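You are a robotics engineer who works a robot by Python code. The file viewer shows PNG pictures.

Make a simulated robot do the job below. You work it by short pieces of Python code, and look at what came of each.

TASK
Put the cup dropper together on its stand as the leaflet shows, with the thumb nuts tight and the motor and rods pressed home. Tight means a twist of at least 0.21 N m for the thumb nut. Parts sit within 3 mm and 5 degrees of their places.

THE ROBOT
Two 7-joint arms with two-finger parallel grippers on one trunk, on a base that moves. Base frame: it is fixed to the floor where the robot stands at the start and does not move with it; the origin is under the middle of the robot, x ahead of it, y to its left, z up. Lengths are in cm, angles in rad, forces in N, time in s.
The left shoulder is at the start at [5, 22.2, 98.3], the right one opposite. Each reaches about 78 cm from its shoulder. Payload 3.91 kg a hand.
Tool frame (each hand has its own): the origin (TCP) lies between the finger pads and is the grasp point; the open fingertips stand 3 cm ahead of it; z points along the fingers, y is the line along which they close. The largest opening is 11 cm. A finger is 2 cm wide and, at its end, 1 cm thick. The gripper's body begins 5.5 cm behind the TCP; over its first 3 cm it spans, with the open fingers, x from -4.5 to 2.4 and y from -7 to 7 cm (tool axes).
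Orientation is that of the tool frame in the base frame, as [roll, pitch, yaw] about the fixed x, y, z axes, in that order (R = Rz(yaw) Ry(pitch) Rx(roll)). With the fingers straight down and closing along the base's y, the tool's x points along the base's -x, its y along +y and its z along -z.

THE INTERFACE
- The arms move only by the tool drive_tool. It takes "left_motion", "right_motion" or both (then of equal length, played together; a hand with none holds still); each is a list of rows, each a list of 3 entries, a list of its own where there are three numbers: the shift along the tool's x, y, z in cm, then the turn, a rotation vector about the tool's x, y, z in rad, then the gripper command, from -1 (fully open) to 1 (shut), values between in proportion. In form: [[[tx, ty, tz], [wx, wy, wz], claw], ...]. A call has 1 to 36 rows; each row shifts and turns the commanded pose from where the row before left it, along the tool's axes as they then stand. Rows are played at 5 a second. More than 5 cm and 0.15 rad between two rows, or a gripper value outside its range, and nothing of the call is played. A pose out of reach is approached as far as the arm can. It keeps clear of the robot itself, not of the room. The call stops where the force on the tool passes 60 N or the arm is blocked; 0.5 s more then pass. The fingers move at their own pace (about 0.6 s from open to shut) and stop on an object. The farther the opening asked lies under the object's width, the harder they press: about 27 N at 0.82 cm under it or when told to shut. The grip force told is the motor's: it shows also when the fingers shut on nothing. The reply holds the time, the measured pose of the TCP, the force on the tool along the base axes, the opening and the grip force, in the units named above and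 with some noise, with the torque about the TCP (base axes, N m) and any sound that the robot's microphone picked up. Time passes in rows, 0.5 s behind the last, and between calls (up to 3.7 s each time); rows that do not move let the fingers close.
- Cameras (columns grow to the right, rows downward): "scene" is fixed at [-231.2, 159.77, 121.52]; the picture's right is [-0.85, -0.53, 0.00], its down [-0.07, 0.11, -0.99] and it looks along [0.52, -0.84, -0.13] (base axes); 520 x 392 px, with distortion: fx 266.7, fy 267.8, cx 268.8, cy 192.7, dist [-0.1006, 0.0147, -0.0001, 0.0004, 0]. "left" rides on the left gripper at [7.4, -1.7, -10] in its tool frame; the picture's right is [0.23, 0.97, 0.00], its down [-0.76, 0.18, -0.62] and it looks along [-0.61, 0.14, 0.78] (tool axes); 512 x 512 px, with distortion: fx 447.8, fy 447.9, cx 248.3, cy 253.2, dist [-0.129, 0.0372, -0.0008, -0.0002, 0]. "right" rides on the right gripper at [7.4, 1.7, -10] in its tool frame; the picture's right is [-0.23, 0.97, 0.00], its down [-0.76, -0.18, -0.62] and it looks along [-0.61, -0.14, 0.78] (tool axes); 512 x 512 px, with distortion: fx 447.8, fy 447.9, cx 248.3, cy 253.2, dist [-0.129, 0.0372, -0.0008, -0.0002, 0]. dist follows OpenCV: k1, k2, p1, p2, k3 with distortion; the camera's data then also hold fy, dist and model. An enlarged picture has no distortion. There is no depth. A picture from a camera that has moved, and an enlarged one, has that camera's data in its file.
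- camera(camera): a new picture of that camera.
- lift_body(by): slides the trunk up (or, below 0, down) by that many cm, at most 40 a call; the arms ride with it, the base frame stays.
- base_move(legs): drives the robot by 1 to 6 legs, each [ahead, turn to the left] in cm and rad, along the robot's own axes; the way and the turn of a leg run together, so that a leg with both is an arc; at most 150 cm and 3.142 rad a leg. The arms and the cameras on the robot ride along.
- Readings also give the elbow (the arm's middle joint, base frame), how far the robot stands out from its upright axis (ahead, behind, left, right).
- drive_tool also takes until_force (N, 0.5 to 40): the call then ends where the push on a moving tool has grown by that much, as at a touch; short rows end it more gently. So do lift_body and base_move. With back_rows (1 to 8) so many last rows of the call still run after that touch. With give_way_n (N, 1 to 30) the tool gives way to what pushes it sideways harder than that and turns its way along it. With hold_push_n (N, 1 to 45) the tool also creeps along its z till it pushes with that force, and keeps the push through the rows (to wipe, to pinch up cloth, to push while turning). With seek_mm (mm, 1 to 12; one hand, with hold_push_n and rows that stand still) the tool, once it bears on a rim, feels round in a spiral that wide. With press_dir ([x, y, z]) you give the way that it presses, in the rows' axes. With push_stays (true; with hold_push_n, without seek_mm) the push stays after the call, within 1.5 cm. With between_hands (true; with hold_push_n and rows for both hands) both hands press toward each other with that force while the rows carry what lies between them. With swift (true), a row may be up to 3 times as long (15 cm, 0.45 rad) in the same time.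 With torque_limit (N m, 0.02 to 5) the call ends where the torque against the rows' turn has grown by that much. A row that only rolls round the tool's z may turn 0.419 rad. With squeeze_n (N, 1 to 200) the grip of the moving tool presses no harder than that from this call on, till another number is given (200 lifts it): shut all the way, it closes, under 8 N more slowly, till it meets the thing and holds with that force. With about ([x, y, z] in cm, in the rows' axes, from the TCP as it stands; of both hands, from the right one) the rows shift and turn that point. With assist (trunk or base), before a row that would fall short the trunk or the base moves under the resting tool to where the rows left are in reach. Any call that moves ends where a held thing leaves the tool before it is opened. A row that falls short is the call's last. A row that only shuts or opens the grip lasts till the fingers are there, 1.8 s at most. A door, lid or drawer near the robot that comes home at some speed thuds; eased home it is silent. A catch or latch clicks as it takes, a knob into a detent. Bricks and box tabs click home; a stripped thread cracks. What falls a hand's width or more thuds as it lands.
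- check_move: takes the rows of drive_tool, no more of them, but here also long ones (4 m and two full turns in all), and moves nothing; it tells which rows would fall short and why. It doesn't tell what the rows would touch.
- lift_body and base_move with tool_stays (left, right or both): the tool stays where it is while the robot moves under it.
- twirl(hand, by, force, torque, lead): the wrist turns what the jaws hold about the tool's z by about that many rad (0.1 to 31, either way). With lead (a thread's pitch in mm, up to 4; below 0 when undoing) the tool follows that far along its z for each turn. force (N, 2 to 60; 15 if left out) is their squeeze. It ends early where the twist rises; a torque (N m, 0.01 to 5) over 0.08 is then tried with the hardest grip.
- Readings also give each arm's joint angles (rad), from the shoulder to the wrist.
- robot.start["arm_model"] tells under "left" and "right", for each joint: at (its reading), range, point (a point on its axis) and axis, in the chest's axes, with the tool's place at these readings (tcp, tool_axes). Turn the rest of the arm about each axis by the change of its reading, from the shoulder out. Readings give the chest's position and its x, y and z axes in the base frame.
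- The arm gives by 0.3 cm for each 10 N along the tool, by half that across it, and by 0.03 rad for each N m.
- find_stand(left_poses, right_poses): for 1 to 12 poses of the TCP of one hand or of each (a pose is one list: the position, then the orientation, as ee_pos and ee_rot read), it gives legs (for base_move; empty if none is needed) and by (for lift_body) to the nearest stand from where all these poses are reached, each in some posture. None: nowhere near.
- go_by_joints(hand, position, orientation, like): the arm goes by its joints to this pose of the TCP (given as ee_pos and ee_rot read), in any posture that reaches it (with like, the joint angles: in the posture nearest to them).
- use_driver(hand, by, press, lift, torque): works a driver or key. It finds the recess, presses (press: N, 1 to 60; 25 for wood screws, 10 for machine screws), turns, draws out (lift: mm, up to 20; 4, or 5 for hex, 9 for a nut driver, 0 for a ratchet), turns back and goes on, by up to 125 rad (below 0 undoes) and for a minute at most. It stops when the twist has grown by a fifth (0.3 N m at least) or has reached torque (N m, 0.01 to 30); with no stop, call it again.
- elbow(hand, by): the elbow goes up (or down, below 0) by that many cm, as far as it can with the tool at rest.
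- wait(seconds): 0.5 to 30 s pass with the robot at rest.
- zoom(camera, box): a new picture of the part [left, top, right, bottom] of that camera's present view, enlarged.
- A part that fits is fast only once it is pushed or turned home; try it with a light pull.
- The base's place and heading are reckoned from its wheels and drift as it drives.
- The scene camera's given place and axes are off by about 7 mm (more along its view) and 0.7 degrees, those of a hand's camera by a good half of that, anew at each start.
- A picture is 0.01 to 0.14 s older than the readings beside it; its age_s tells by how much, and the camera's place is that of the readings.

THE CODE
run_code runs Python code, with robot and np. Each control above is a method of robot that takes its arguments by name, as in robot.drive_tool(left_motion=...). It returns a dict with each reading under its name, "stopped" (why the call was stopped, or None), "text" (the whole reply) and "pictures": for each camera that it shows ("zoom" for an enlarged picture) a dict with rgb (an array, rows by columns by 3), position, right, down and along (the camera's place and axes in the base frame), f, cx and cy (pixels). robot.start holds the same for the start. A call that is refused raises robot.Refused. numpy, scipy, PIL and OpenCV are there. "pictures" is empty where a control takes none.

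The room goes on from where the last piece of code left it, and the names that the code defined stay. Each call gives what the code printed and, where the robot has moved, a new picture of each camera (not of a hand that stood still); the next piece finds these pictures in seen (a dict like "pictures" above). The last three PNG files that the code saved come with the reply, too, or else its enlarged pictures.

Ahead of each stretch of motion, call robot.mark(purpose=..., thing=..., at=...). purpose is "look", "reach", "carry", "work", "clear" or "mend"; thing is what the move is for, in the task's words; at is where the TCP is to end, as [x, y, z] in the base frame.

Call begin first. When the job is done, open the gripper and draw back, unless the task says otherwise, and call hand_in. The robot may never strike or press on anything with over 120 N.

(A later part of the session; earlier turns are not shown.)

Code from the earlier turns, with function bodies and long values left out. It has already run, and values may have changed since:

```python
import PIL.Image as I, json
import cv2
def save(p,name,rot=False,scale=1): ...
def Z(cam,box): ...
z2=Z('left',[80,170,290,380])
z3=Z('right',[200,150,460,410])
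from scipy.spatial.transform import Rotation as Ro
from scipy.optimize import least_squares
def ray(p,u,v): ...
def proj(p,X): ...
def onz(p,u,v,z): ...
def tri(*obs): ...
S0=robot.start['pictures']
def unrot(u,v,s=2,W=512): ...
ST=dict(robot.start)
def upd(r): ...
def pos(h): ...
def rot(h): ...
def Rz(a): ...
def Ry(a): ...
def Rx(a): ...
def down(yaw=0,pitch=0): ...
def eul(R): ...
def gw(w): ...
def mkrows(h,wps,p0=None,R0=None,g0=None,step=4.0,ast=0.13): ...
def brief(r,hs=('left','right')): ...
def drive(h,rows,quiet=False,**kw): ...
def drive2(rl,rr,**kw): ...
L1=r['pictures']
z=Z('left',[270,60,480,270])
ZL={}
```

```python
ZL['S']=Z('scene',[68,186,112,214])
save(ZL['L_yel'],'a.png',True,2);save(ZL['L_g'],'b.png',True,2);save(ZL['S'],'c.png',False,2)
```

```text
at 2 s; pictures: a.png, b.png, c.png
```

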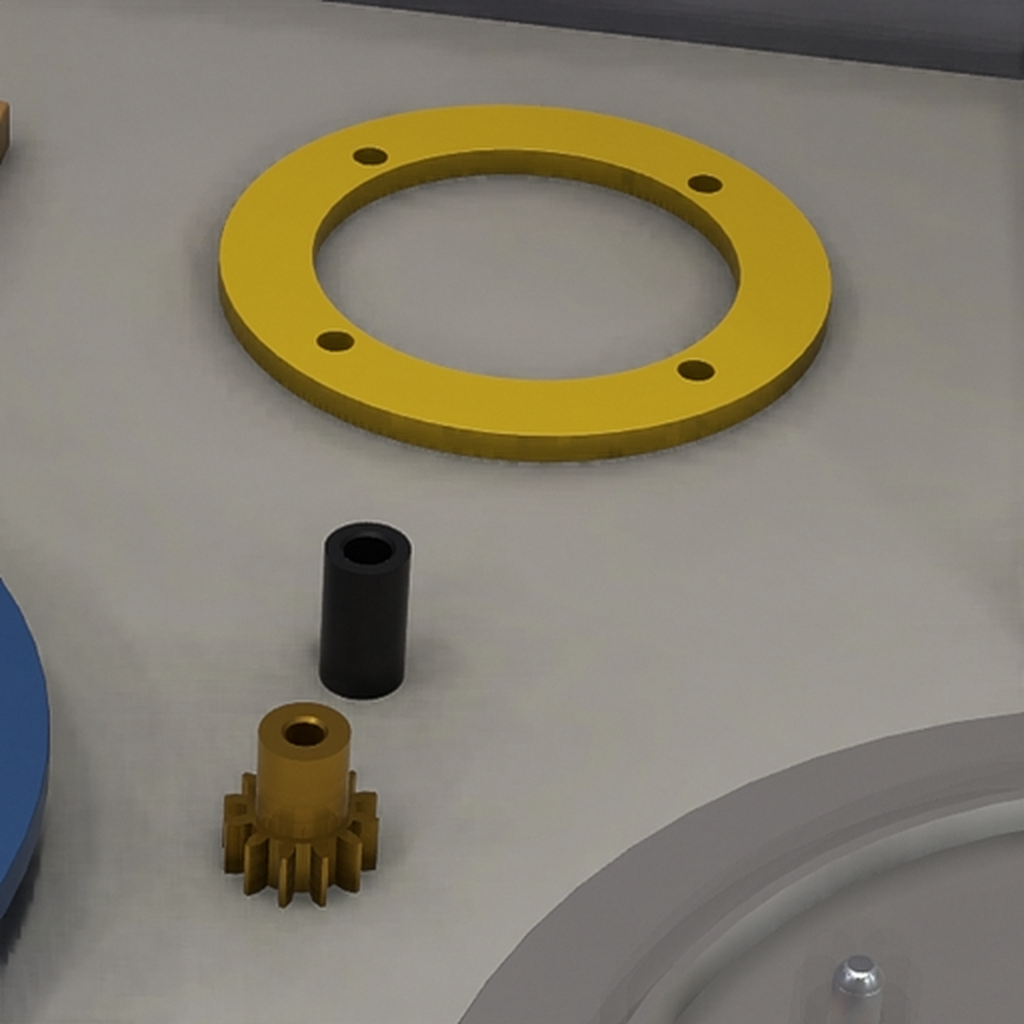

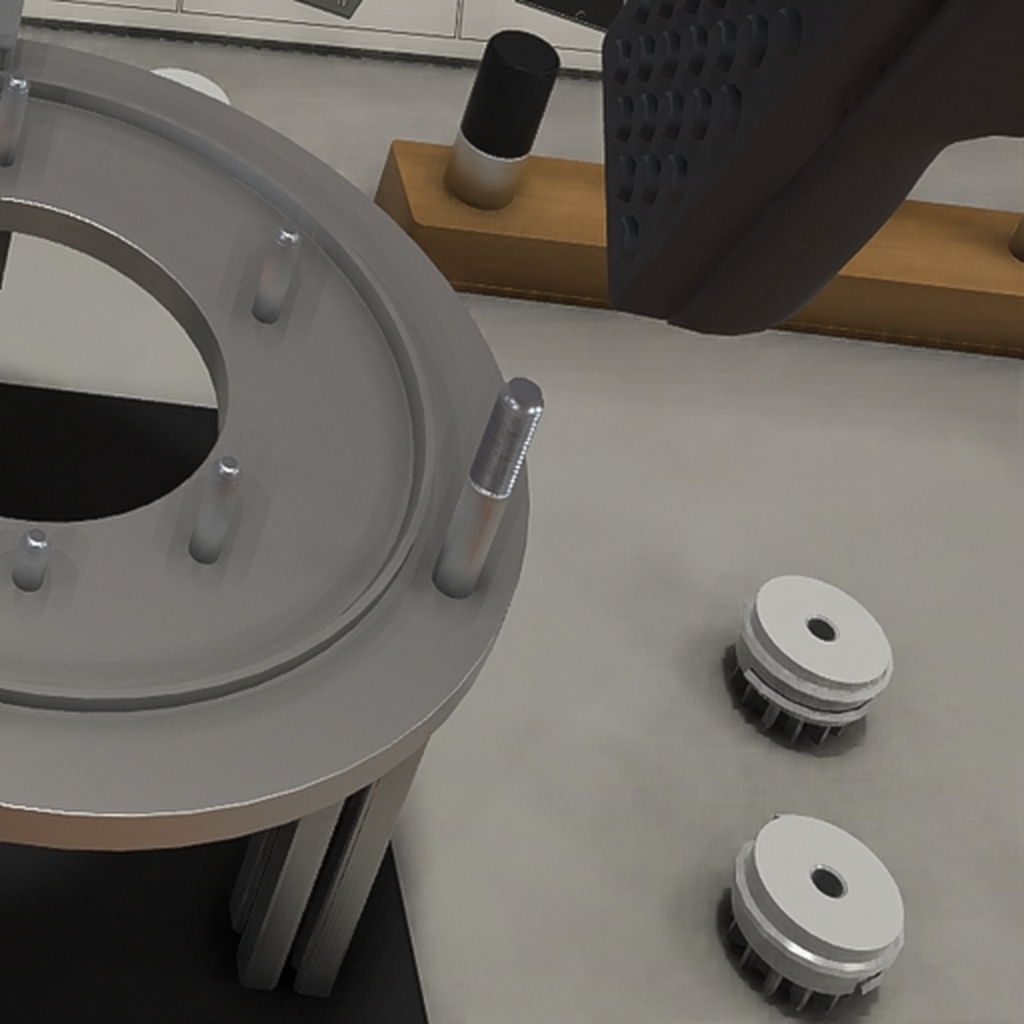

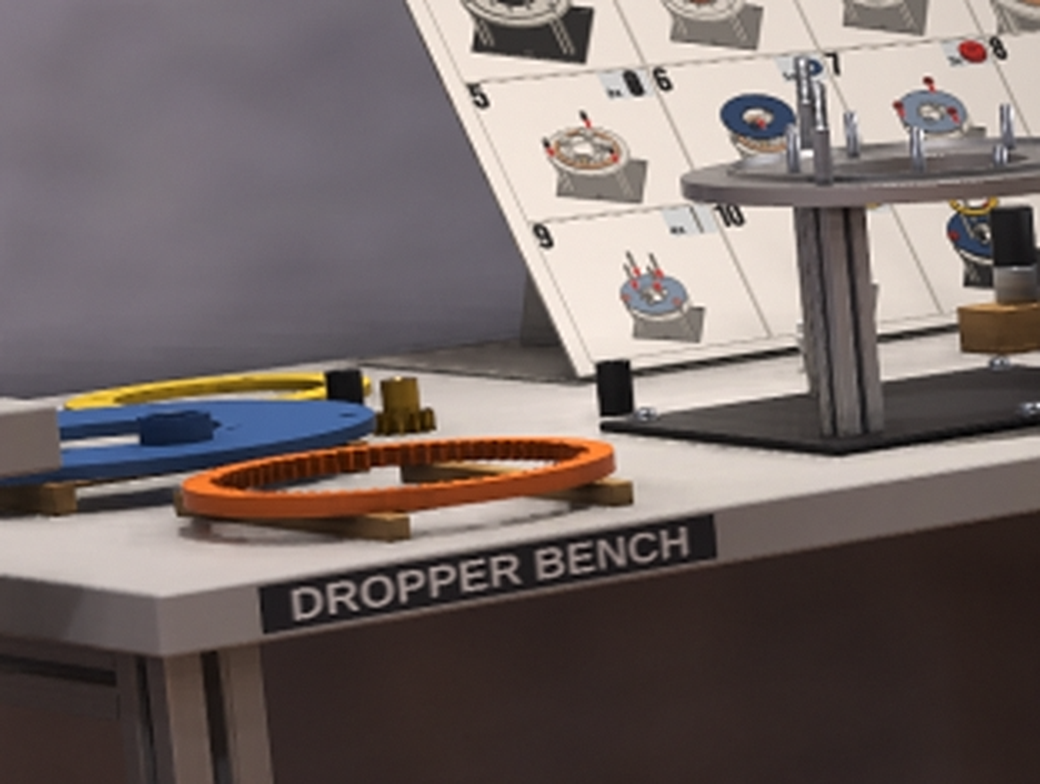

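```python
OBS=[]  # (view id, hand, pic, u, v, name, sigma px)
def ob(view,hand,p,d,rot=True,sig=None):
    for n,(u,v) in d.items():
        if rot: u,v=unrot(u,v)
        OBS.append((view,hand,p,u,v,n,sig or 0.8))
ob('L0','left',z2,dict(pinS=(555,314),pinFL=(417,233),screwF=(491,672),cFR=(868,742)))
ob('L0','left',S0['left'],dict(gB=(46.5,260),gA=(39,293.5)),rot=False,sig=0.8)
ob('L1','left',ZL['L_stand'],dict(studB=(499,98),studL=(128,449),studR=(944,546),pinB=(489,271),pinBL=(263,351),pinBR=(734,408),pinFL=(348,574),pinFR=(681,614),pinS=(507,680),lfc=(361,202)))
ob('R1','right',ZL['R_stand'],dict(studR=(567,274),pinBR=(551,177),pinBL=(56,239),pinFL=(16,451),pinFR=(364,406),pinS=(191,520),screwF=(385,951),gE=(874,61),cFR=(861,945),lfc=(642,36)))
ob('L1','left',ZL['L_g'],dict(gA=(822,628),gB=(829,881),motor=(524,53)))
ob('R1','right',ZL['R_g'],dict(gA=(172,517),gB=(104,716),gC=(578,341),gD=(879,826),n1=(419,705),n2=(515,987),s1=(339,1001)))
ob('R0','right',z3,dict(gB=(395,506),gD=(909,488),n1=(613,471),n2=(693,609),s1=(585,630)))
ob('R1','right',ZL['R_rods'],dict(motor=(302,611)))
CAL={'left':np.zeros(6),'right':np.zeros(6)}
def corr(p,c):
    Rc=np.stack([p['right'],p['down'],p['along']],1)
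    U,_,Vt=np.linalg.svd(Rc);Rc=U@Vt
    q=dict(p); q['position']=np.array(p['position'])+Rc@c[:3]
    Rn=Rc@Ro.from_rotvec(c[3:]).as_matrix(); q['right'],q['down'],q['along']=Rn.T
    return q
def C(p,h): return corr(p,CAL[h])
def bundle(OBS,extra=None):
    from collections import Counter
    vs={}
    for o in OBS: vs.setdefault(o[5],set()).add(o[0])
    names=[n for n in vs if len(vs[n])>=2]; O=[o for o in OBS if o[5] in names]
    views=sorted({o[0] for o in O})
    X0=[tri(*[(C(o[2],o[1]),o[3],o[4]) for o in O if o[5]==n])[0] for n in names]
    x0=np.r_[CAL['left'],CAL['right'],np.zeros(6*len(views)),np.ravel(X0)]
    def res(x):
        cal={'left':x[:6],'right':x[6:12]}; dv=x[12:12+6*len(views)].reshape(-1,6); X=x[12+6*len(views):].reshape(-1,3)
        out=[]
        for v,h,p,u,w,n,s in O:
            out+=list((proj(corr(p,cal[h]+dv[views.index(v)]),X[names.index(n)])[0]-[u,w])/s)
        out+=list(x[:12]/np.tile([.25,.25,.25,.005,.005,.005],2))
        out+=list((dv/np.array([.02,.02,.02,.001,.001,.001])).ravel())
        if extra: out+=list(extra(dict(zip(names,X))))
        return np.array(out)
    s=least_squares(res,x0,loss='soft_l1',f_scale=2,x_scale='jac')
    cov=np.linalg.inv(s.jac.T@s.jac); sd=np.sqrt(np.diag(cov))
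    rr=s.fun[:2*len(O)].reshape(-1,2)
    print('rms',np.sqrt((rr**2).mean()),'worst',[(O[i][0],O[i][5],rr[i].round(1)) for i in np.argsort(-np.abs(rr).max(1))[:3]])
    print('calL',s.x[:6],sd[:6]);print('calR',s.x[6:12],sd[6:12])
    return {'left':s.x[:6],'right':s.x[6:12]},dict(zip(names,s.x[12+6*len(views):].reshape(-1,3)))
cal,P=bundle(OBS)
for k,v in P.items(): print(k,v)
```

```text
rms 0.30703321524766286 worst [('L0', 'gA', array([0.1, 1.5])), ('L0', 'gB', array([-0.9,  0.8])), ('R1', 'pinS', array([0.1, 0.7]))]
calL [ 0.101 -0.092 -0.143  0.001 -0.001  0.003] [0.229 0.184 0.155 0.004 0.004 0.003]
calR [-0.005  0.086 -0.049 -0.004 -0.002  0.003] [0.235 0.182 0.165 0.004 0.004 0.003]
pinS [68.247 15.316 90.865]
pinFL [68.951 18.947 92.165]
screwF [67.629 15.33  77.187]
cFR [68.012  4.361 76.567]
gB [74.085 -4.015 78.939]
gA [81.342 -5.492 78.922]
studR [70.51   7.196 94.93 ]
pinBL [75.315 21.972 92.085]
pinBR [76.668 10.691 92.142]
pinFR [69.809 11.966 92.212]
lfc [102.596  21.569  76.562]
motor [96.246  1.529 84.127]
gD [ 70.518 -24.66   78.583]
n1 [ 75.166 -12.95   77.709]
n2 [ 66.957 -14.92   77.688]
s1 [ 66.037 -10.59   78.739]
at 2 s; pictures: none, as the robot has not moved
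```

```python
CAL=cal
def at(p,h,u,v,z): return onz(C(p,h),*unrot(u,v),z)
def circ(pts):
    pts=np.array(pts)[:,:2];A=np.c_[2*pts,np.ones(len(pts))];s=np.linalg.lstsq(A,(pts**2).sum(1),rcond=None)[0]
    r=np.sqrt(s[2]+s[0]**2+s[1]**2);return s[:2],r,np.std(np.linalg.norm(pts-s[:2],axis=1))
p=ZL['L_stand']
W={}
for n,uv,z in [('studB',(499,98),94.93),('studL',(128,449),94.93),('pinB',(489,271),92.15)]: W[n]=at(p,'left',*uv,z);print(n,W[n])
print('pins circle',circ([P['pinFL'],P['pinFR'],P['pinBL'],P['pinBR'],W['pinB']]),'studs',circ([P['studR'],W['studB'],W['studL']]))
print('bench edge',onz(C(S0['left'],'left'),250,181,76.2),onz(C(S0['left'],'left'),510,211,76.2),onz(C(S0['right'],'right'),181,253,76.2))
p=ZL['L_yel']
print('yellow holes',[at(p,'left',*uv,76.8) for uv in [(370,156),(705,184),(696,370),(335,341)]])
print('yellow outer',circ([at(p,'left',*uv,76.8) for uv in [(219,255),(510,104),(832,285),(550,435)]]),'inner',circ([at(p,'left',*uv,76.8) for uv in [(313,255),(510,149),(741,280),(545,379)]]))
print('spacer2',at(p,'left',367,548,78.7),'pinion',at(p,'left',304,732,78.7))
p=ZL['L_blue']
print('blue holes',[at(p,'left',*uv,78.0) for uv in [(132,486),(652,548),(539,261)]],circ([at(p,'left',*uv,78.0) for uv in [(132,486),(652,548),(539,261)]]))
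print('blue small',[at(p,'left',*uv,78.0) for uv in [(290,481),(519,508),(589,367),(381,343)]])
print('blue outer',circ([at(p,'left',*uv,78.0) for uv in [(95,485),(390,657),(769,410),(500,243)]]))
p=ZL['R_rods']
print('rods',[at(p,'right',*uv,78.7) for uv in [(474,710),(627,691),(779,672),(931,653)]])
print('gC',at(p,'right',905,842,78.8),'gE',at(p,'right',84,715,78.8),'n3',at(z3,'right',400,711,77.7))
im=L1['left']['rgb'].astype(int); m=(im[...,0]>150)&(im[...,2]<70)&(im[...,1]<125)&(im[...,1]>50); m[130:]=0; m[:,:370]=0
pts=np.array([onz(C(L1['left'],'left'),u,v,78.3) for v,u in zip(*np.nonzero(m))]); print('ring',circ(pts))
print('leaflet', at(ZL['R_rods'],'right',858,553,76.5), onz(C(L1['left'],'left'),198,337,96))
print('scene spacers', [onz(ZL['S'],u/2,v/2,78.7) for u,v in [(344,372),(398,380),(615,362)]])
```

```text
studB [83.857 17.34  94.93 ]
studL [68.394 23.771 94.93 ]
pinB [80.002 16.861 92.15 ]
pins circle (array([74.131, 16.09 ]), np.float64(5.955491472622419), np.float64(0.032148629652580106)) studs (array([74.272, 16.099]), np.float64(9.664913551206702), np.float64(9.751308887888085e-12))
bench edge [56.793 21.84  76.2  ] [52.824 58.414 76.2  ] [ 63.859 -30.615  76.2  ]
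yellow holes [array([115.515,  39.15 ,  76.8  ]), array([116.884,  31.773,  76.8  ]), array([109.524,  30.337,  76.8  ]), array([108.125,  37.712,  76.8  ])]
yellow outer (array([112.534,  34.741]), np.float64(6.604440486223136), np.float64(0.013531026387642657)) inner (array([112.537,  34.727]), np.float64(4.608868639210324), np.float64(0.001526979986449769))
spacer2 [98.944 34.368 78.7  ] pinion [93.483 33.879 78.7  ]
blue holes [array([83.427, 56.422, 78.   ]), array([85.584, 39.531, 78.   ]), array([99.115, 49.893, 78.   ])] (array([89.373, 48.598]), np.float64(9.827070271848099), np.float64(9.922343031449233e-13))
blue small [array([85.108, 51.879, 78.   ]), array([86.081, 44.34 , 78.   ]), array([93.623, 45.344, 78.   ]), array([92.646, 52.859, 78.   ])]
blue outer (array([89.325, 48.579]), np.float64(10.90591457688722), np.float64(0.017572894482143924))
rods [array([96.986, -4.099, 78.7  ]), array([97.721, -9.845, 78.7  ]), array([ 98.463, -15.585,  78.7  ]), array([ 99.209, -21.358,  78.7  ])]
gC [ 88.866 -19.12   78.8  ] gE [97.6   10.999 78.8  ] n3 [64.575 -3.262 77.7  ]
Traceback (most recent call last):
  File "code10", line 23, in <module>
    im=L1['left']['rgb'].astype(int); m=(im[...,0]>150)&(im[...,2]<70)&(im[...,1]<125)&(im[...,1]>50); m[130:]=0; m[:,:370]=0
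       ~~^^^^^^^^
KeyError: 'left'
at 2 s; pictures: none, as the robot has not moved
```

```python
def cam(h): return robot.camera(camera=h)['pictures'][h]
L1={h:cam(h) for h in('left','right')}
im=L1['left']['rgb'].astype(int); m=(im[...,0]>150)&(im[...,2]<70)&(im[...,1]<125)&(im[...,1]>50); m[130:]=0; m[:,:370]=0
cl=C(L1['left'],'left')
pts=np.array([onz(cl,u,v,78.3) for v,u in zip(*np.nonzero(m))]); print('ring',circ(pts))
print('leaflet', at(ZL['R_rods'],'right',858,553,76.5), onz(cl,198,337,96))
print('scene spacers', [onz(ZL['S'],u/2,v/2,78.7) for u,v in [(344,372),(398,380),(615,362)]])
for n,(u,v) in dict(sp2=(344,372),pinion=(398,380),sp3=(615,362),studB=(803,58),studL=(820,82)).items():
    print(n,(u/2,v/2))
print(proj(ZL['S'],[[98.94,34.37,78.7],[93.48,33.88,78.7],W['studB'],W['studL']]))
save(ZL['L_ring'],'a.png',True,2)
b=0.122
def pose(p,R): return list(map(float,p))+eul(R)
Rb=down(b)
lp=[pose([68,50,81],Rb),pose([89,41,81],Rb),pose([112.5,29,80],Rb),pose([99,34,81],Rb),pose([74,16,96],Rb),pose([84,17,98],Rb),pose([74,20,108],Rb)]
rp=[pose([99,-21,88],Rb),pose([70,-24,81],Rb),pose([64.5,-3,80],Rb),pose([97.6,11,81],Rb),pose([84,17,98],Rb),pose([68,24,98],Rb),pose([74,16,108],Rb)]
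print(robot.find_stand(left_poses=lp,right_poses=rp)['text'])
print(robot.find_stand(left_poses=lp[:2]+lp[3:],right_poses=rp)['text'])
```

```text
ring (array([66.736, 44.25 ]), np.float64(7.721796235223602), np.float64(0.9413813021833359))
leaflet [109.364 -19.631  76.5  ] [126.247  23.708  96.   ]
scene spacers [array([87.951, 35.245, 78.7  ]), array([82.614, 35.011, 78.7  ]), array([79.922, 26.29 , 78.7  ])]
sp2 (172.0, 186.0)
pinion (199.0, 190.0)
sp3 (307.5, 181.0)
studB (401.5, 29.0)
studL (410.0, 41.0)
[[133.039 176.312]
 [162.457 179.907]
 [369.245  15.862]
 [376.377  28.288]]
legs: None
by: None
legs: None
by: None
at 2 s; pictures: scene, a.png
```

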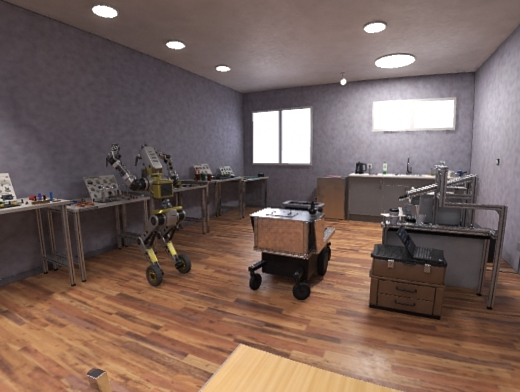

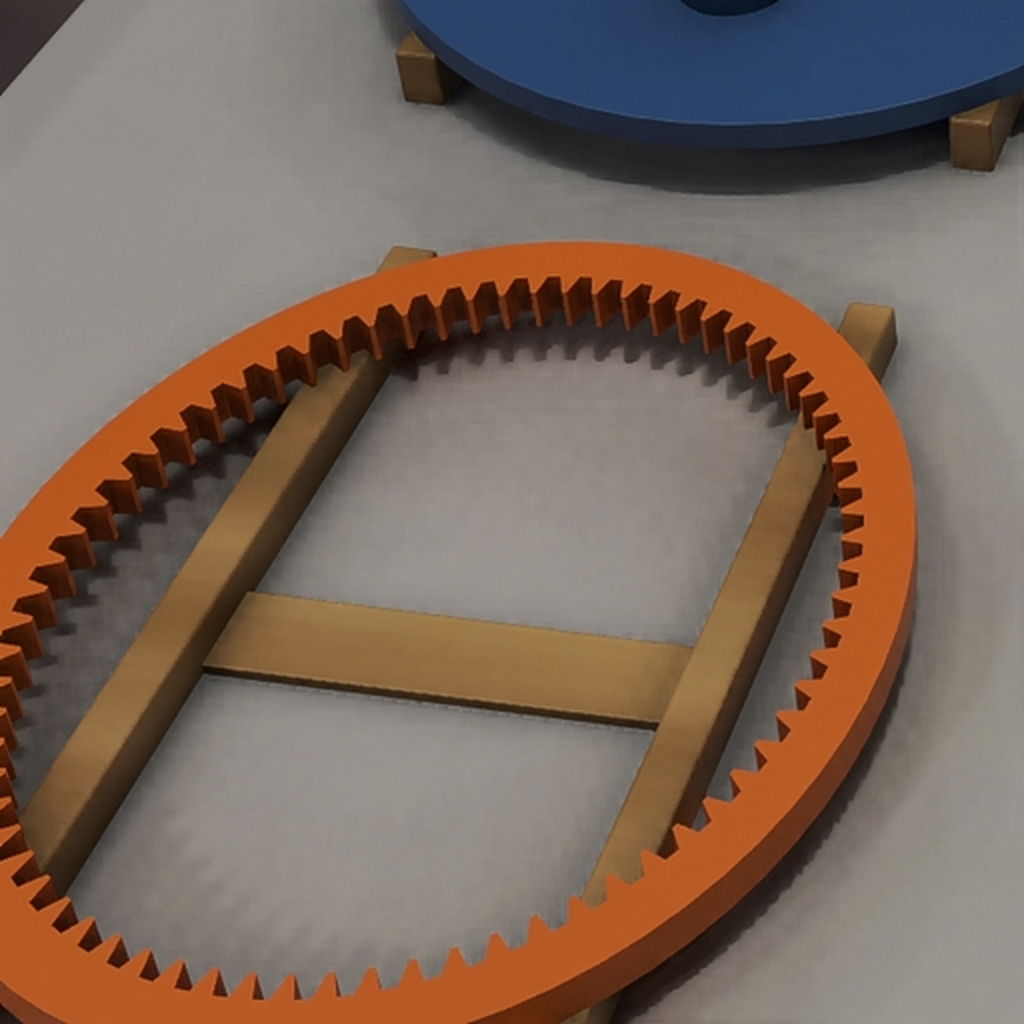

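```python
for nm,l,r_ in [('yellow',[pose([112.5,29,80],Rb)],None),('yellow near',[pose([107,34,80],Rb)],None),('sp2',[pose([99,34,81],Rb)],None),('rod4',None,[pose([99,-21,88],Rb)]),('both',[pose([99,34,81],Rb)],[pose([99,-21,88],Rb)]),('both2',[pose([99,34,81],Rb),pose([68,50,81],Rb),pose([74,16,96],Rb)],[pose([97.6,11,81],Rb),pose([89,-19,81],Rb),pose([74,16,96],Rb)])]:
    kw={}
    if l: kw['left_poses']=l
    if r_: kw['right_poses']=r_
    print(nm,robot.find_stand(**kw)['text'].replace('\n',' '))
zs=Z('scene',[100,135,220,295]); 
im=np.array(zs['rgb']).copy(); im=cv2.resize(im,None,fx=2,fy=2,interpolation=cv2.INTER_CUBIC)
off=np.array([35,12])/3061*zs['f']*(3061/ZL['S']['f'])
for x in (0,10,20,30):
    for z in range(0,120,10):
        u,v=(proj(zs,[x,15,z])[0]+off)*2
        cv2.circle(im,(int(u),int(v)),2,(0,255,0) if x else (255,0,0),-1)
I.fromarray(im).save('a.png')
```

```text
yellow legs: [[0.0, 0.541], [43.73, 0.0], [0.0, -1.588]] by: 0.0
yellow near legs: [[0.0, 0.541], [43.73, 0.0], [0.0, -1.588]] by: 0.0
sp2 legs: [[0.0, 0.197], [38.24, 0.0], [0.0, -0.721]] by: 0.0
rod4 legs: [[45.0, 0.0], [0.0, 0.262]] by: 0.0
both legs: [[0.0, 0.166], [45.62, 0.0], [0.0, -0.166]] by: 0.0
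both2 legs: [[0.0, 0.166], [45.62, 0.0], [0.0, -0.166]] by: 0.0
at 2 s; pictures: scene, a.png
```

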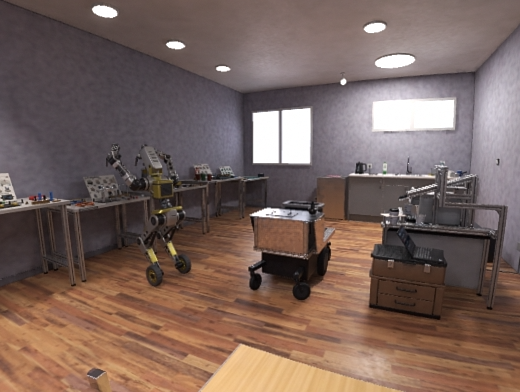

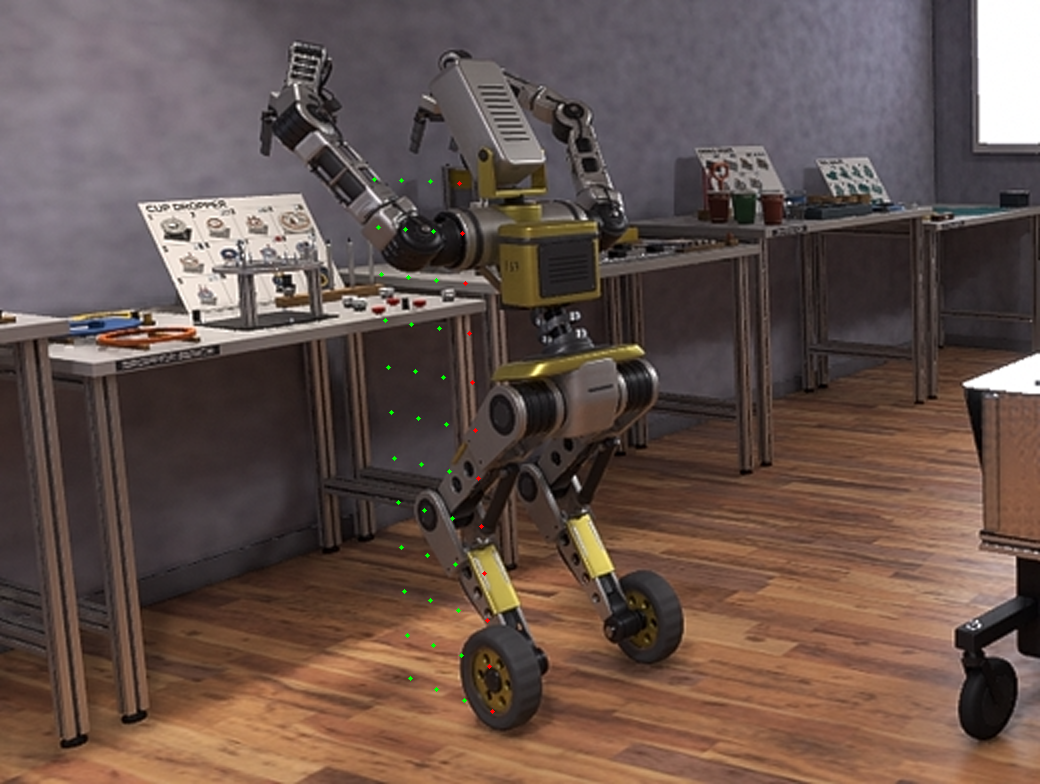

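```python
AM=robot.start['arm_model']
def fk(h,q):
    m=AM[h]; R=np.eye(3);t=np.zeros(3);pts=[]
    for i in range(7):
        a=np.array(m['axis'][i]);a/=np.linalg.norm(a);p=np.array(m['point'][i])
        pts.append(R@p+t)
        Ri=Ro.from_rotvec(a*(q[i]-m['at'][i])).as_matrix()
        t=R@(p-Ri@p)+t;R=R@Ri
    return R@np.array(m['tcp'])+t,R@np.array(m['tool_axes']).T,pts
print(fk('left',ST['left_joint angles'])[0]+ST['chest position'],ST['left_ee_pos'])
def ik(h,p,R,base,q0=None,zc=98.3):
    Rb_=Rz(base[2]);pl=Rb_.T@(np.array(p,float)-[base[0],base[1],zc]);Rl=Rb_.T@R
    rg=np.array(AM[h]['range']);lo,hi=rg[:,0]+.03,rg[:,1]-.03
    q0=np.clip(np.array(ST[h+'_joint angles']) if q0 is None else q0,lo+1e-3,hi-1e-3)
    def f(q):
        a,b_,_=fk(h,q);return np.r_[a-pl,20*Ro.from_matrix(b_.T@Rl).as_rotvec(),0.03*(q-q0)]
    s=least_squares(f,q0,bounds=(lo,hi),max_nfev=60)
    return np.linalg.norm(s.fun[:6]),s.x
sp3=onz(ZL['S'],307.5-35.5,181-11.3,78.7);print('sp3',sp3, onz(ZL['S'],199-35.5,190-11.3,78.7))
tl=[('ring',[66,51,80.5],0),('ringput',[73.3,24,93],0),('blue',[88.5,56,80],0),('blueput',[73.3,24,96],0),('yel',[113,29.2,79.5],0),('yelput',[75,10.5,109],0),('sp2',[99,34.4,80.5],0),('studB',[84,17,99],0)]
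tr=[('rod4',[99.2,-21.4,89],0),('gD',[70.5,-24.7,81],0),('n3',[64.6,-3.3,80],0),('gE',[97.6,11,81],0),('studL',[68.4,23.8,97],0),('studL',[68.4,23.8,97],-1.5),('studB',[84,17,99],0),('pinBL',[75,22,95],0),('rodput',[77,20,108],0)]
for base in [(40,12,.12),(43,14,.12)]:
    print(base)
    for h,t in(('left',tl),('right',tr)):
        for n,p,y in t:
            e,q=ik(h,p,down(b+y),base);print(' ',h,n,round(e,2),q.round(2))
save(Z('scene',[102,138,142,168]),'a.png',False,2)
```

```text
[ 49.96   19.867 117.945] [49.93, 19.96, 118.05]
sp3 [91.852 24.443 78.7  ] [94.359 33.442 78.7  ]
(40, 12, 0.12)
  left ring 0.0 [ 2.29  1.58 -2.24  2.25 -1.54  1.61 -2.47]
  left ringput 0.0 [ 2.45  0.45 -2.07  1.98 -0.85  1.28 -1.93]
  left blue 0.0 [ 1.95  0.81 -2.25  1.18 -1.17  1.32 -2.91]
  left blueput 0.0 [ 2.5   0.45 -2.04  1.92 -0.79  1.36 -1.96]
  left yel 8.92 [ 1.6  -0.14 -2.12  0.14 -1.04  1.23 -2.88]
  left yelput 0.0 [ 2.5  -0.   -1.78  1.22 -0.63  1.73 -1.94]
  left sp2 0.0 [ 1.75  0.16 -2.09  0.66 -1.07  1.43 -2.72]
  left studB 0.0 [ 2.27  0.11 -1.92  1.28 -0.84  1.56 -2.1 ]
  right rod4 0.3 [ 1.74  0.82 -1.53  0.98 -1.57  1.77 -2.97]
  right gD 0.0 [ 2.17  1.86 -2.01  2.3  -1.59  1.79 -2.66]
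  right n3 3.38 [ 2.11  0.89 -2.1   2.48 -1.33  1.29 -1.69]
  right gE 0.0 [ 1.87  0.11 -2.19  0.94 -0.96  1.32 -2.49]
  right studL 0.0 [ 2.43 -0.02 -1.8   1.63 -0.7   1.36 -1.7 ]
  right studL 0.0 [ 2.7  -0.12 -2.06  1.63 -0.36  1.21 -0.46]
  right studB 0.0 [ 2.36  0.09 -2.07  1.3  -0.71  1.49 -2.18]
  right pinBL 0.0 [ 2.34  0.03 -1.91  1.55 -0.77  1.36 -1.85]
  right rodput 0.0 [ 2.52  0.02 -1.92  1.2  -0.59  1.69 -2.08]
(43, 14, 0.12)
  left ring 0.0 [ 2.27  1.66 -2.19  2.39 -1.55  1.67 -2.39]
  left ringput 0.0 [ 2.5   0.41 -2.04  2.06 -0.8   1.23 -1.84]
  left blue 0.0 [ 2.04  0.89 -2.28  1.4  -1.22  1.3  -2.78]
  left blueput 0.0 [ 2.55  0.42 -2.02  2.   -0.74  1.31 -1.88]
  left yel 6.85 [ 1.6  -0.17 -2.12  0.14 -1.03  1.3  -2.85]
  left yelput 0.0 [ 2.55 -0.03 -1.76  1.27 -0.58  1.69 -1.87]
  left sp2 0.0 [ 1.84  0.24 -2.12  0.96 -1.07  1.35 -2.55]
  left studB 0.0 [ 2.3   0.11 -1.88  1.38 -0.83  1.54 -2.  ]
  right rod4 0.0 [ 2.    0.92 -1.97  1.14 -1.32  1.63 -2.97]
  right gD 0.0 [ 2.12  2.   -1.9   2.35 -1.61  1.85 -2.77]
  right n3 5.92 [ 2.07  0.96 -2.08  2.48 -1.27  1.37 -1.76]
  right gE 0.0 [ 1.96  0.22 -2.22  1.21 -0.98  1.24 -2.39]
  right studL 0.0 [ 2.57  0.02 -1.85  1.77 -0.59  1.27 -1.7 ]
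  right studL 0.0 [ 2.86 -0.11 -2.11  1.78 -0.21  1.14 -0.53]
  right studB 0.0 [ 2.44  0.18 -2.08  1.49 -0.69  1.44 -2.13]
  right pinBL 0.0 [ 2.44  0.08 -1.94  1.72 -0.71  1.29 -1.81]
  right rodput 0.0 [ 2.62  0.09 -1.96  1.38 -0.51  1.62 -2.05]
at 2 s; pictures: a.png
```

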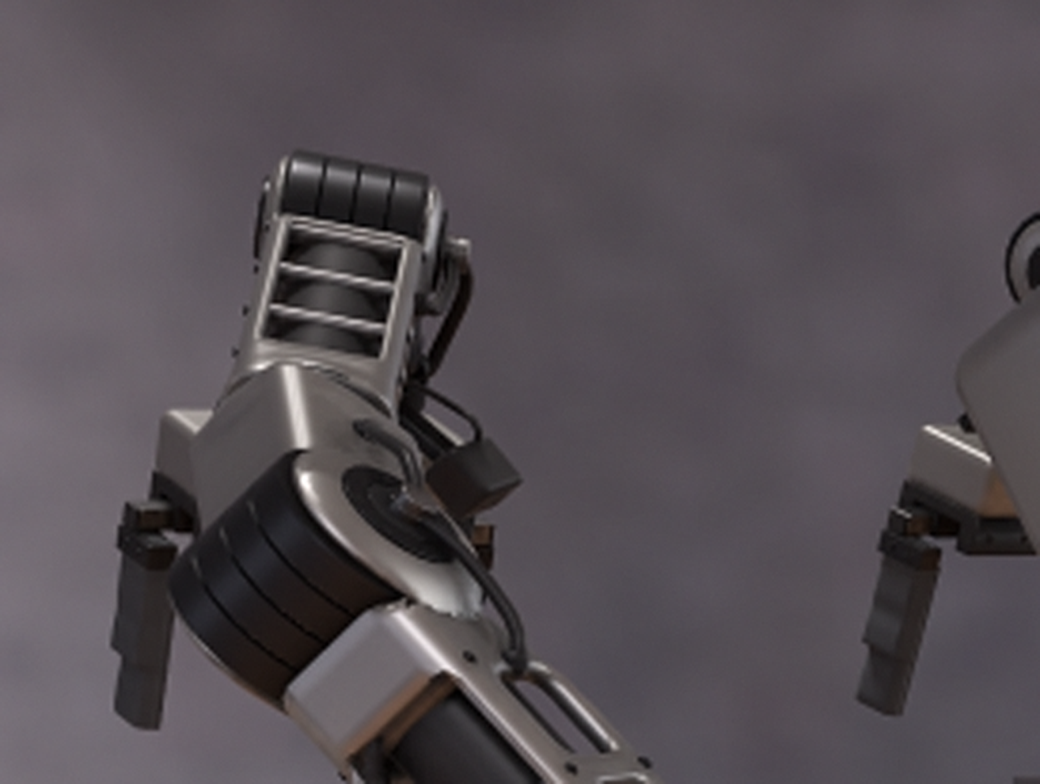

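```python
def endp(legs,x=0.21,y=-0.19,th=0.002):
    for d,a in legs:
        if abs(a)<1e-6: x+=d*np.cos(th);y+=d*np.sin(th)
        else: x+=d/a*(np.sin(th+a)-np.sin(th));y-=d/a*(np.cos(th+a)-np.cos(th))
        th+=a
    return np.array([x,y,th])
s=least_squares(lambda v:(endp([[v[0],v[1]],[v[0],v[2]]])-[39.5,11.5,0.122])*[1,1,30],[20,.4,-.3]).x
legs=[[float(s[0]),float(s[1])],[float(s[0]),float(s[2])]];print(legs)
robot.mark(purpose='reach',thing='ring gear',at=[86.5,37.5,118])
r=upd(robot.base_move(legs=legs));print(r['text'])
```

```text
[[20.68576542205714, 0.5142437755017036], [20.68576542205714, -0.3942437755017036]]
time: 5.1
left_ee_pos: [85.81, 37.77, 118.0]
left_ee_rot: [-3.14, 0.399, -3.016]
left_wrist_force: [0.6, 0.1, -0.6]
left_ft_torque: [-0.01, 0.03, 0.04]
left_gripper_width: 10.99
left_grasp_force: 0.1
left_joint angles: [2.55, 0.431, -1.984, 1.037, -1.047, 1.714, -2.609]
left_elbow: [55.57, 47.06, 120.87]
right_ee_pos: [89.84, 6.18, 117.94]
right_ee_rot: [-3.135, 0.4, -2.761]
right_wrist_force: [0.6, 0.7, -0.7]
right_ft_torque: [0.01, 0.0, 0.0]
right_gripper_width: 11.0
right_grasp_force: 0.0
right_joint angles: [2.536, 0.283, -1.981, 0.983, -0.915, 1.646, -2.747]
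right_elbow: [64.46, -13.91, 121.79]
trunk travel left (down, up): [-22.5, 25.7]
robot x, y, heading: [38.86, 11.73, 0.121]
stands out: [53.4, 29.3, 40.2, 36.1]
chest position: [38.87, 11.61, 98.4]
chest axes: [[0.992, 0.1259, 0.0001], [-0.1259, 0.992, -0.0001], [-0.0001, 0.0, 1.0]]
at 5 s; pictures: scene, right, left
```

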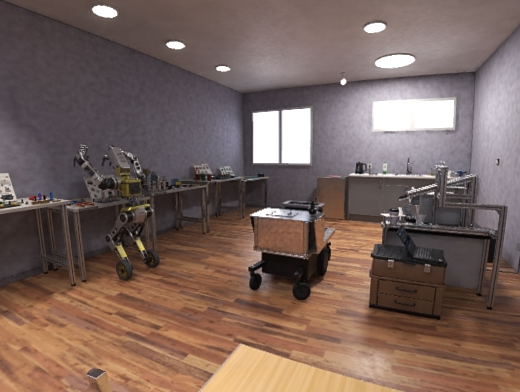

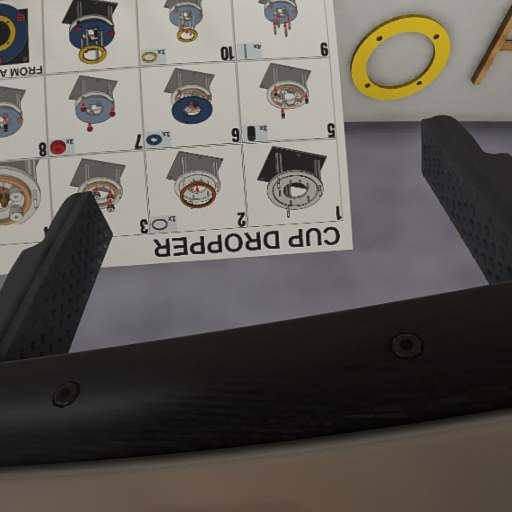

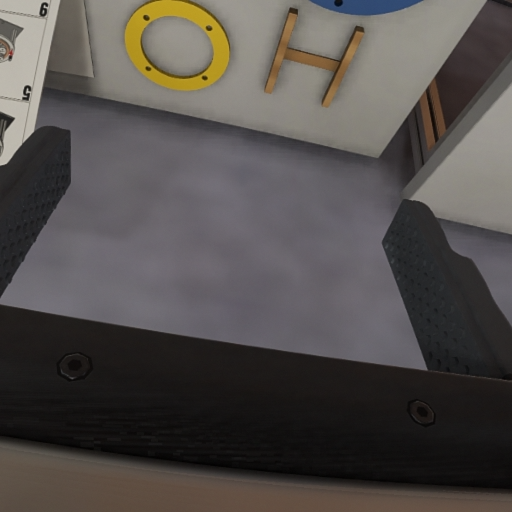

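```python
V2={'L':Z('left',[120,0,235,115]),'R':Z('right',[345,0,460,115])}
save(Z('right',[0,120,150,270]),'a.png',True,2)
save(Z('right',[0,0,150,150]),'b.png',True,2)
save(Z('right',[140,130,340,250]),'c.png',True,2)
```

```text
at 5 s; pictures: a.png, b.png, c.png
```

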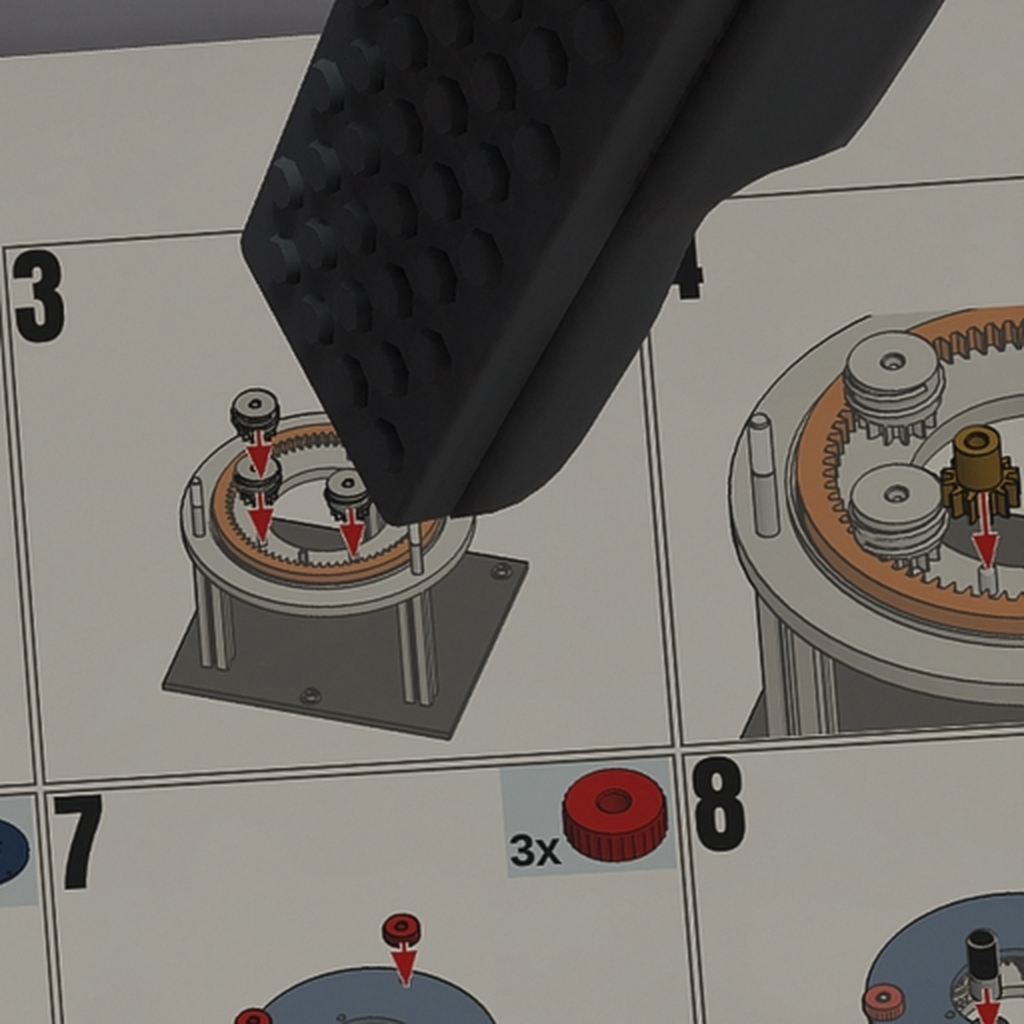

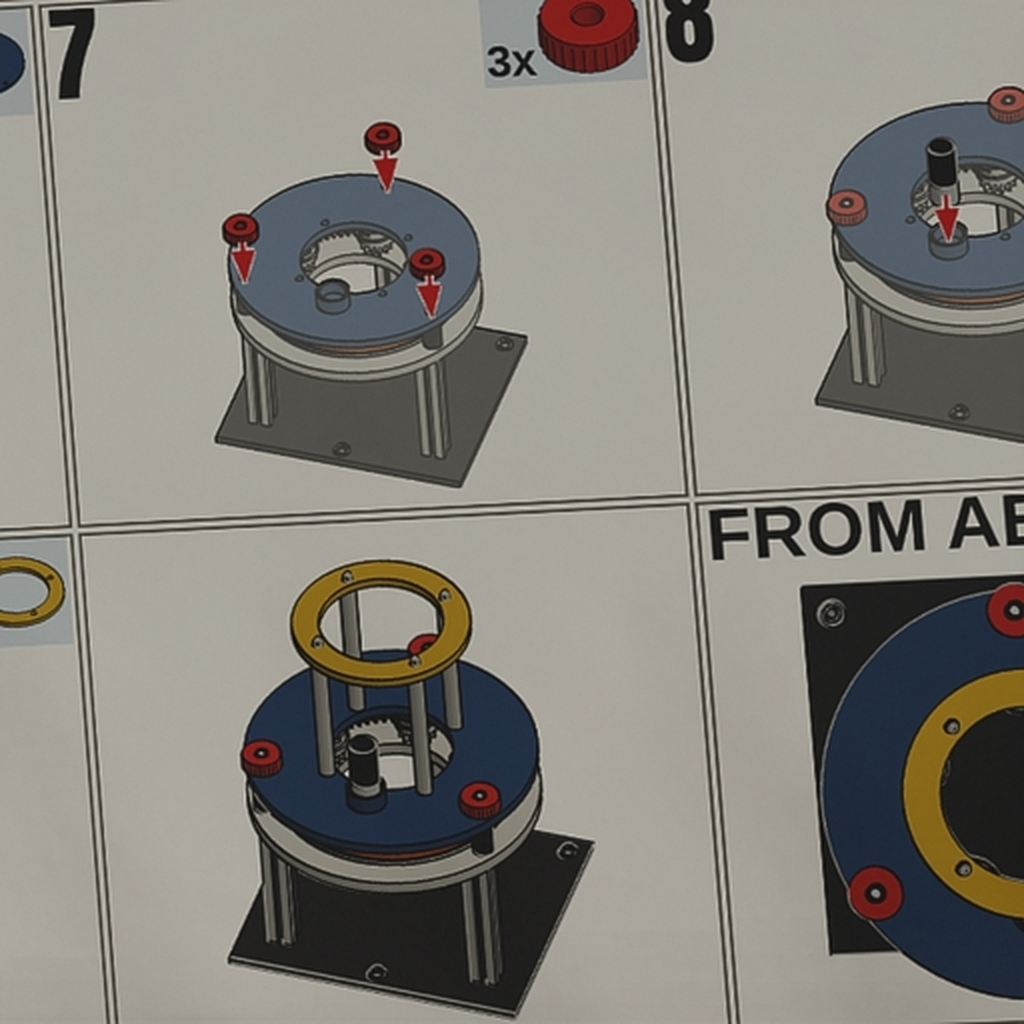

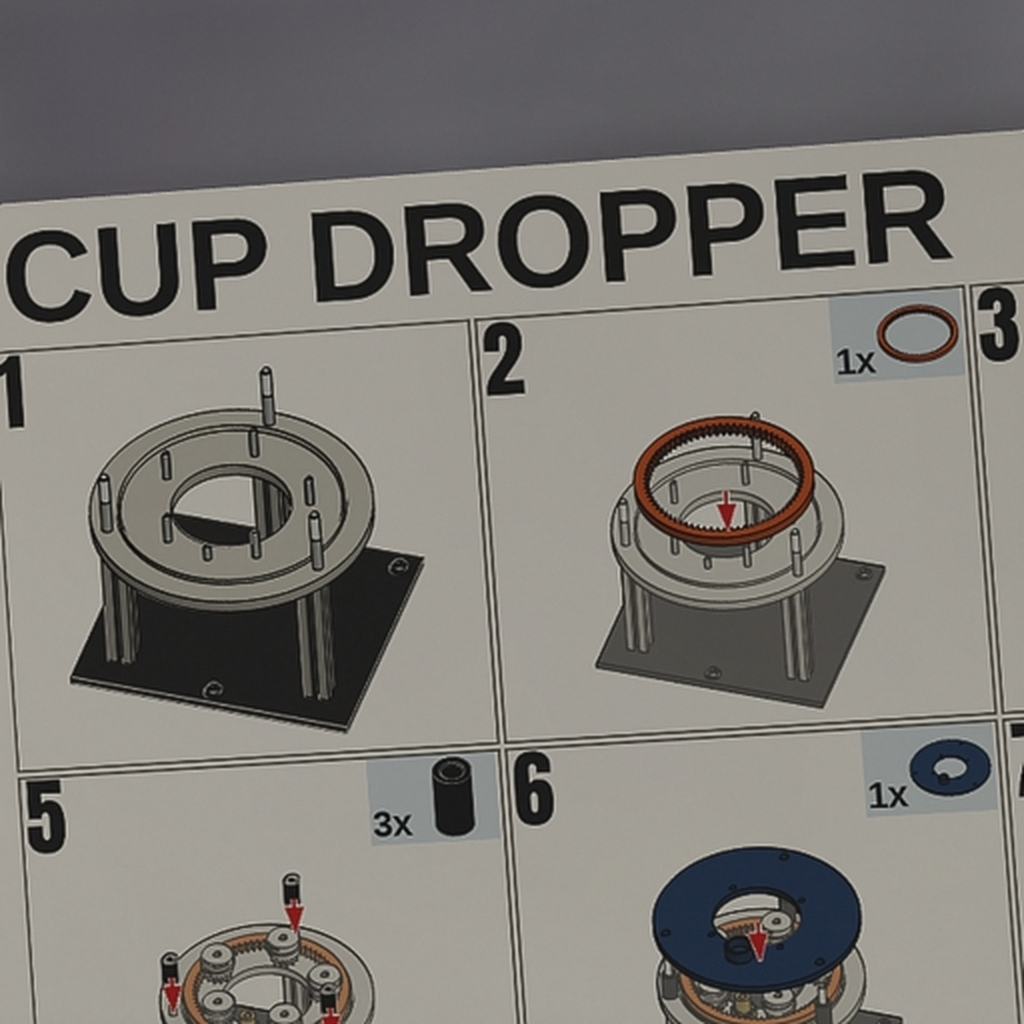

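```python
b=0.123
rl=mkrows('left',[dict(p=[61.5,46,99],R=down(b),n=9)])
rr=mkrows('right',[dict(p=[67,0,106],R=down(b+0.55),n=9)])
print(robot.check_move(left_motion=rl,right_motion=rr)['text'])
robot.mark(purpose='reach',thing='ring gear',at=[61.5,46,99])
r=drive2(rl,rr)
print(ST['left_joint angles'],ST['right_joint angles'],ST['chest position'])
```

```text
every row is in reach
t=7.4 stopped=None
 left p=[61.69, 46.03, 99.0] rot=[-3.139, 0.004, -3.016] F=[0.3, 0.9, 0.3] T=[0.03, 0.05, 0.0] w=10.99 gf=0.1
 right p=[66.95, -0.07, 105.86] rot=[-3.139, 0.003, -2.47] F=[0.3, -0.2, 0.1] T=[0.01, 0.01, -0.01] w=11.0 gf=0.1 
 left joints allow a turn about the tool's z of: [0.698, -5.236] | right joints allow a turn about the tool's z of: [5.585, -0.873]
[2.721, 1.335, -2.032, 2.171, -0.97, 1.963, -2.246] [2.683, 0.759, -1.822, 2.014, -0.637, 1.733, -2.459] [38.82, 11.55, 98.42]
at 7 s; pictures: scene, right, left
```

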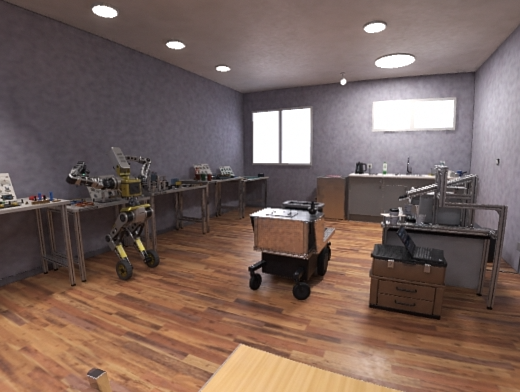

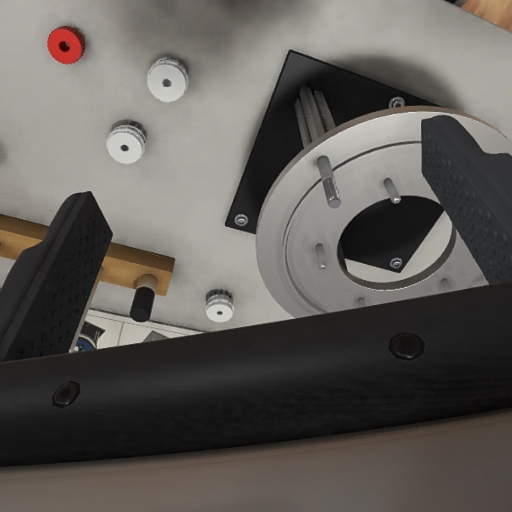

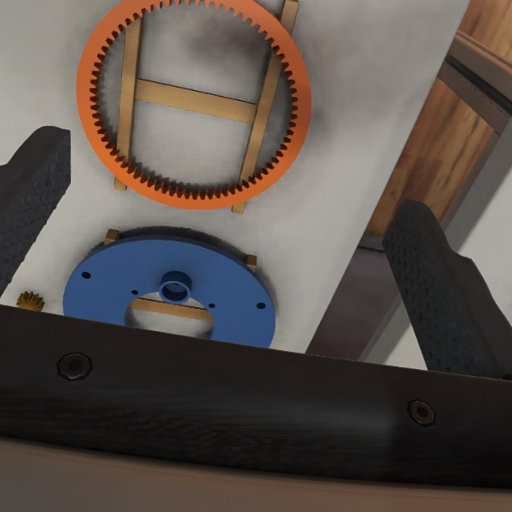

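```python
V3={'Lring':Z('left',[70,0,320,250]),'Lblue':Z('left',[50,170,290,410]),'Rstand':Z('right',[245,90,475,320]),'Rg':Z('right',[30,10,200,180]),'Rm':Z('right',[115,205,255,345])}
save(V3['Lring'],'a.png',True,2);save(V3['Lblue'],'b.png',True,2);save(V3['Rstand'],'c.png',True,2)
```

```text
at 7 s; pictures: a.png, b.png, c.png
```

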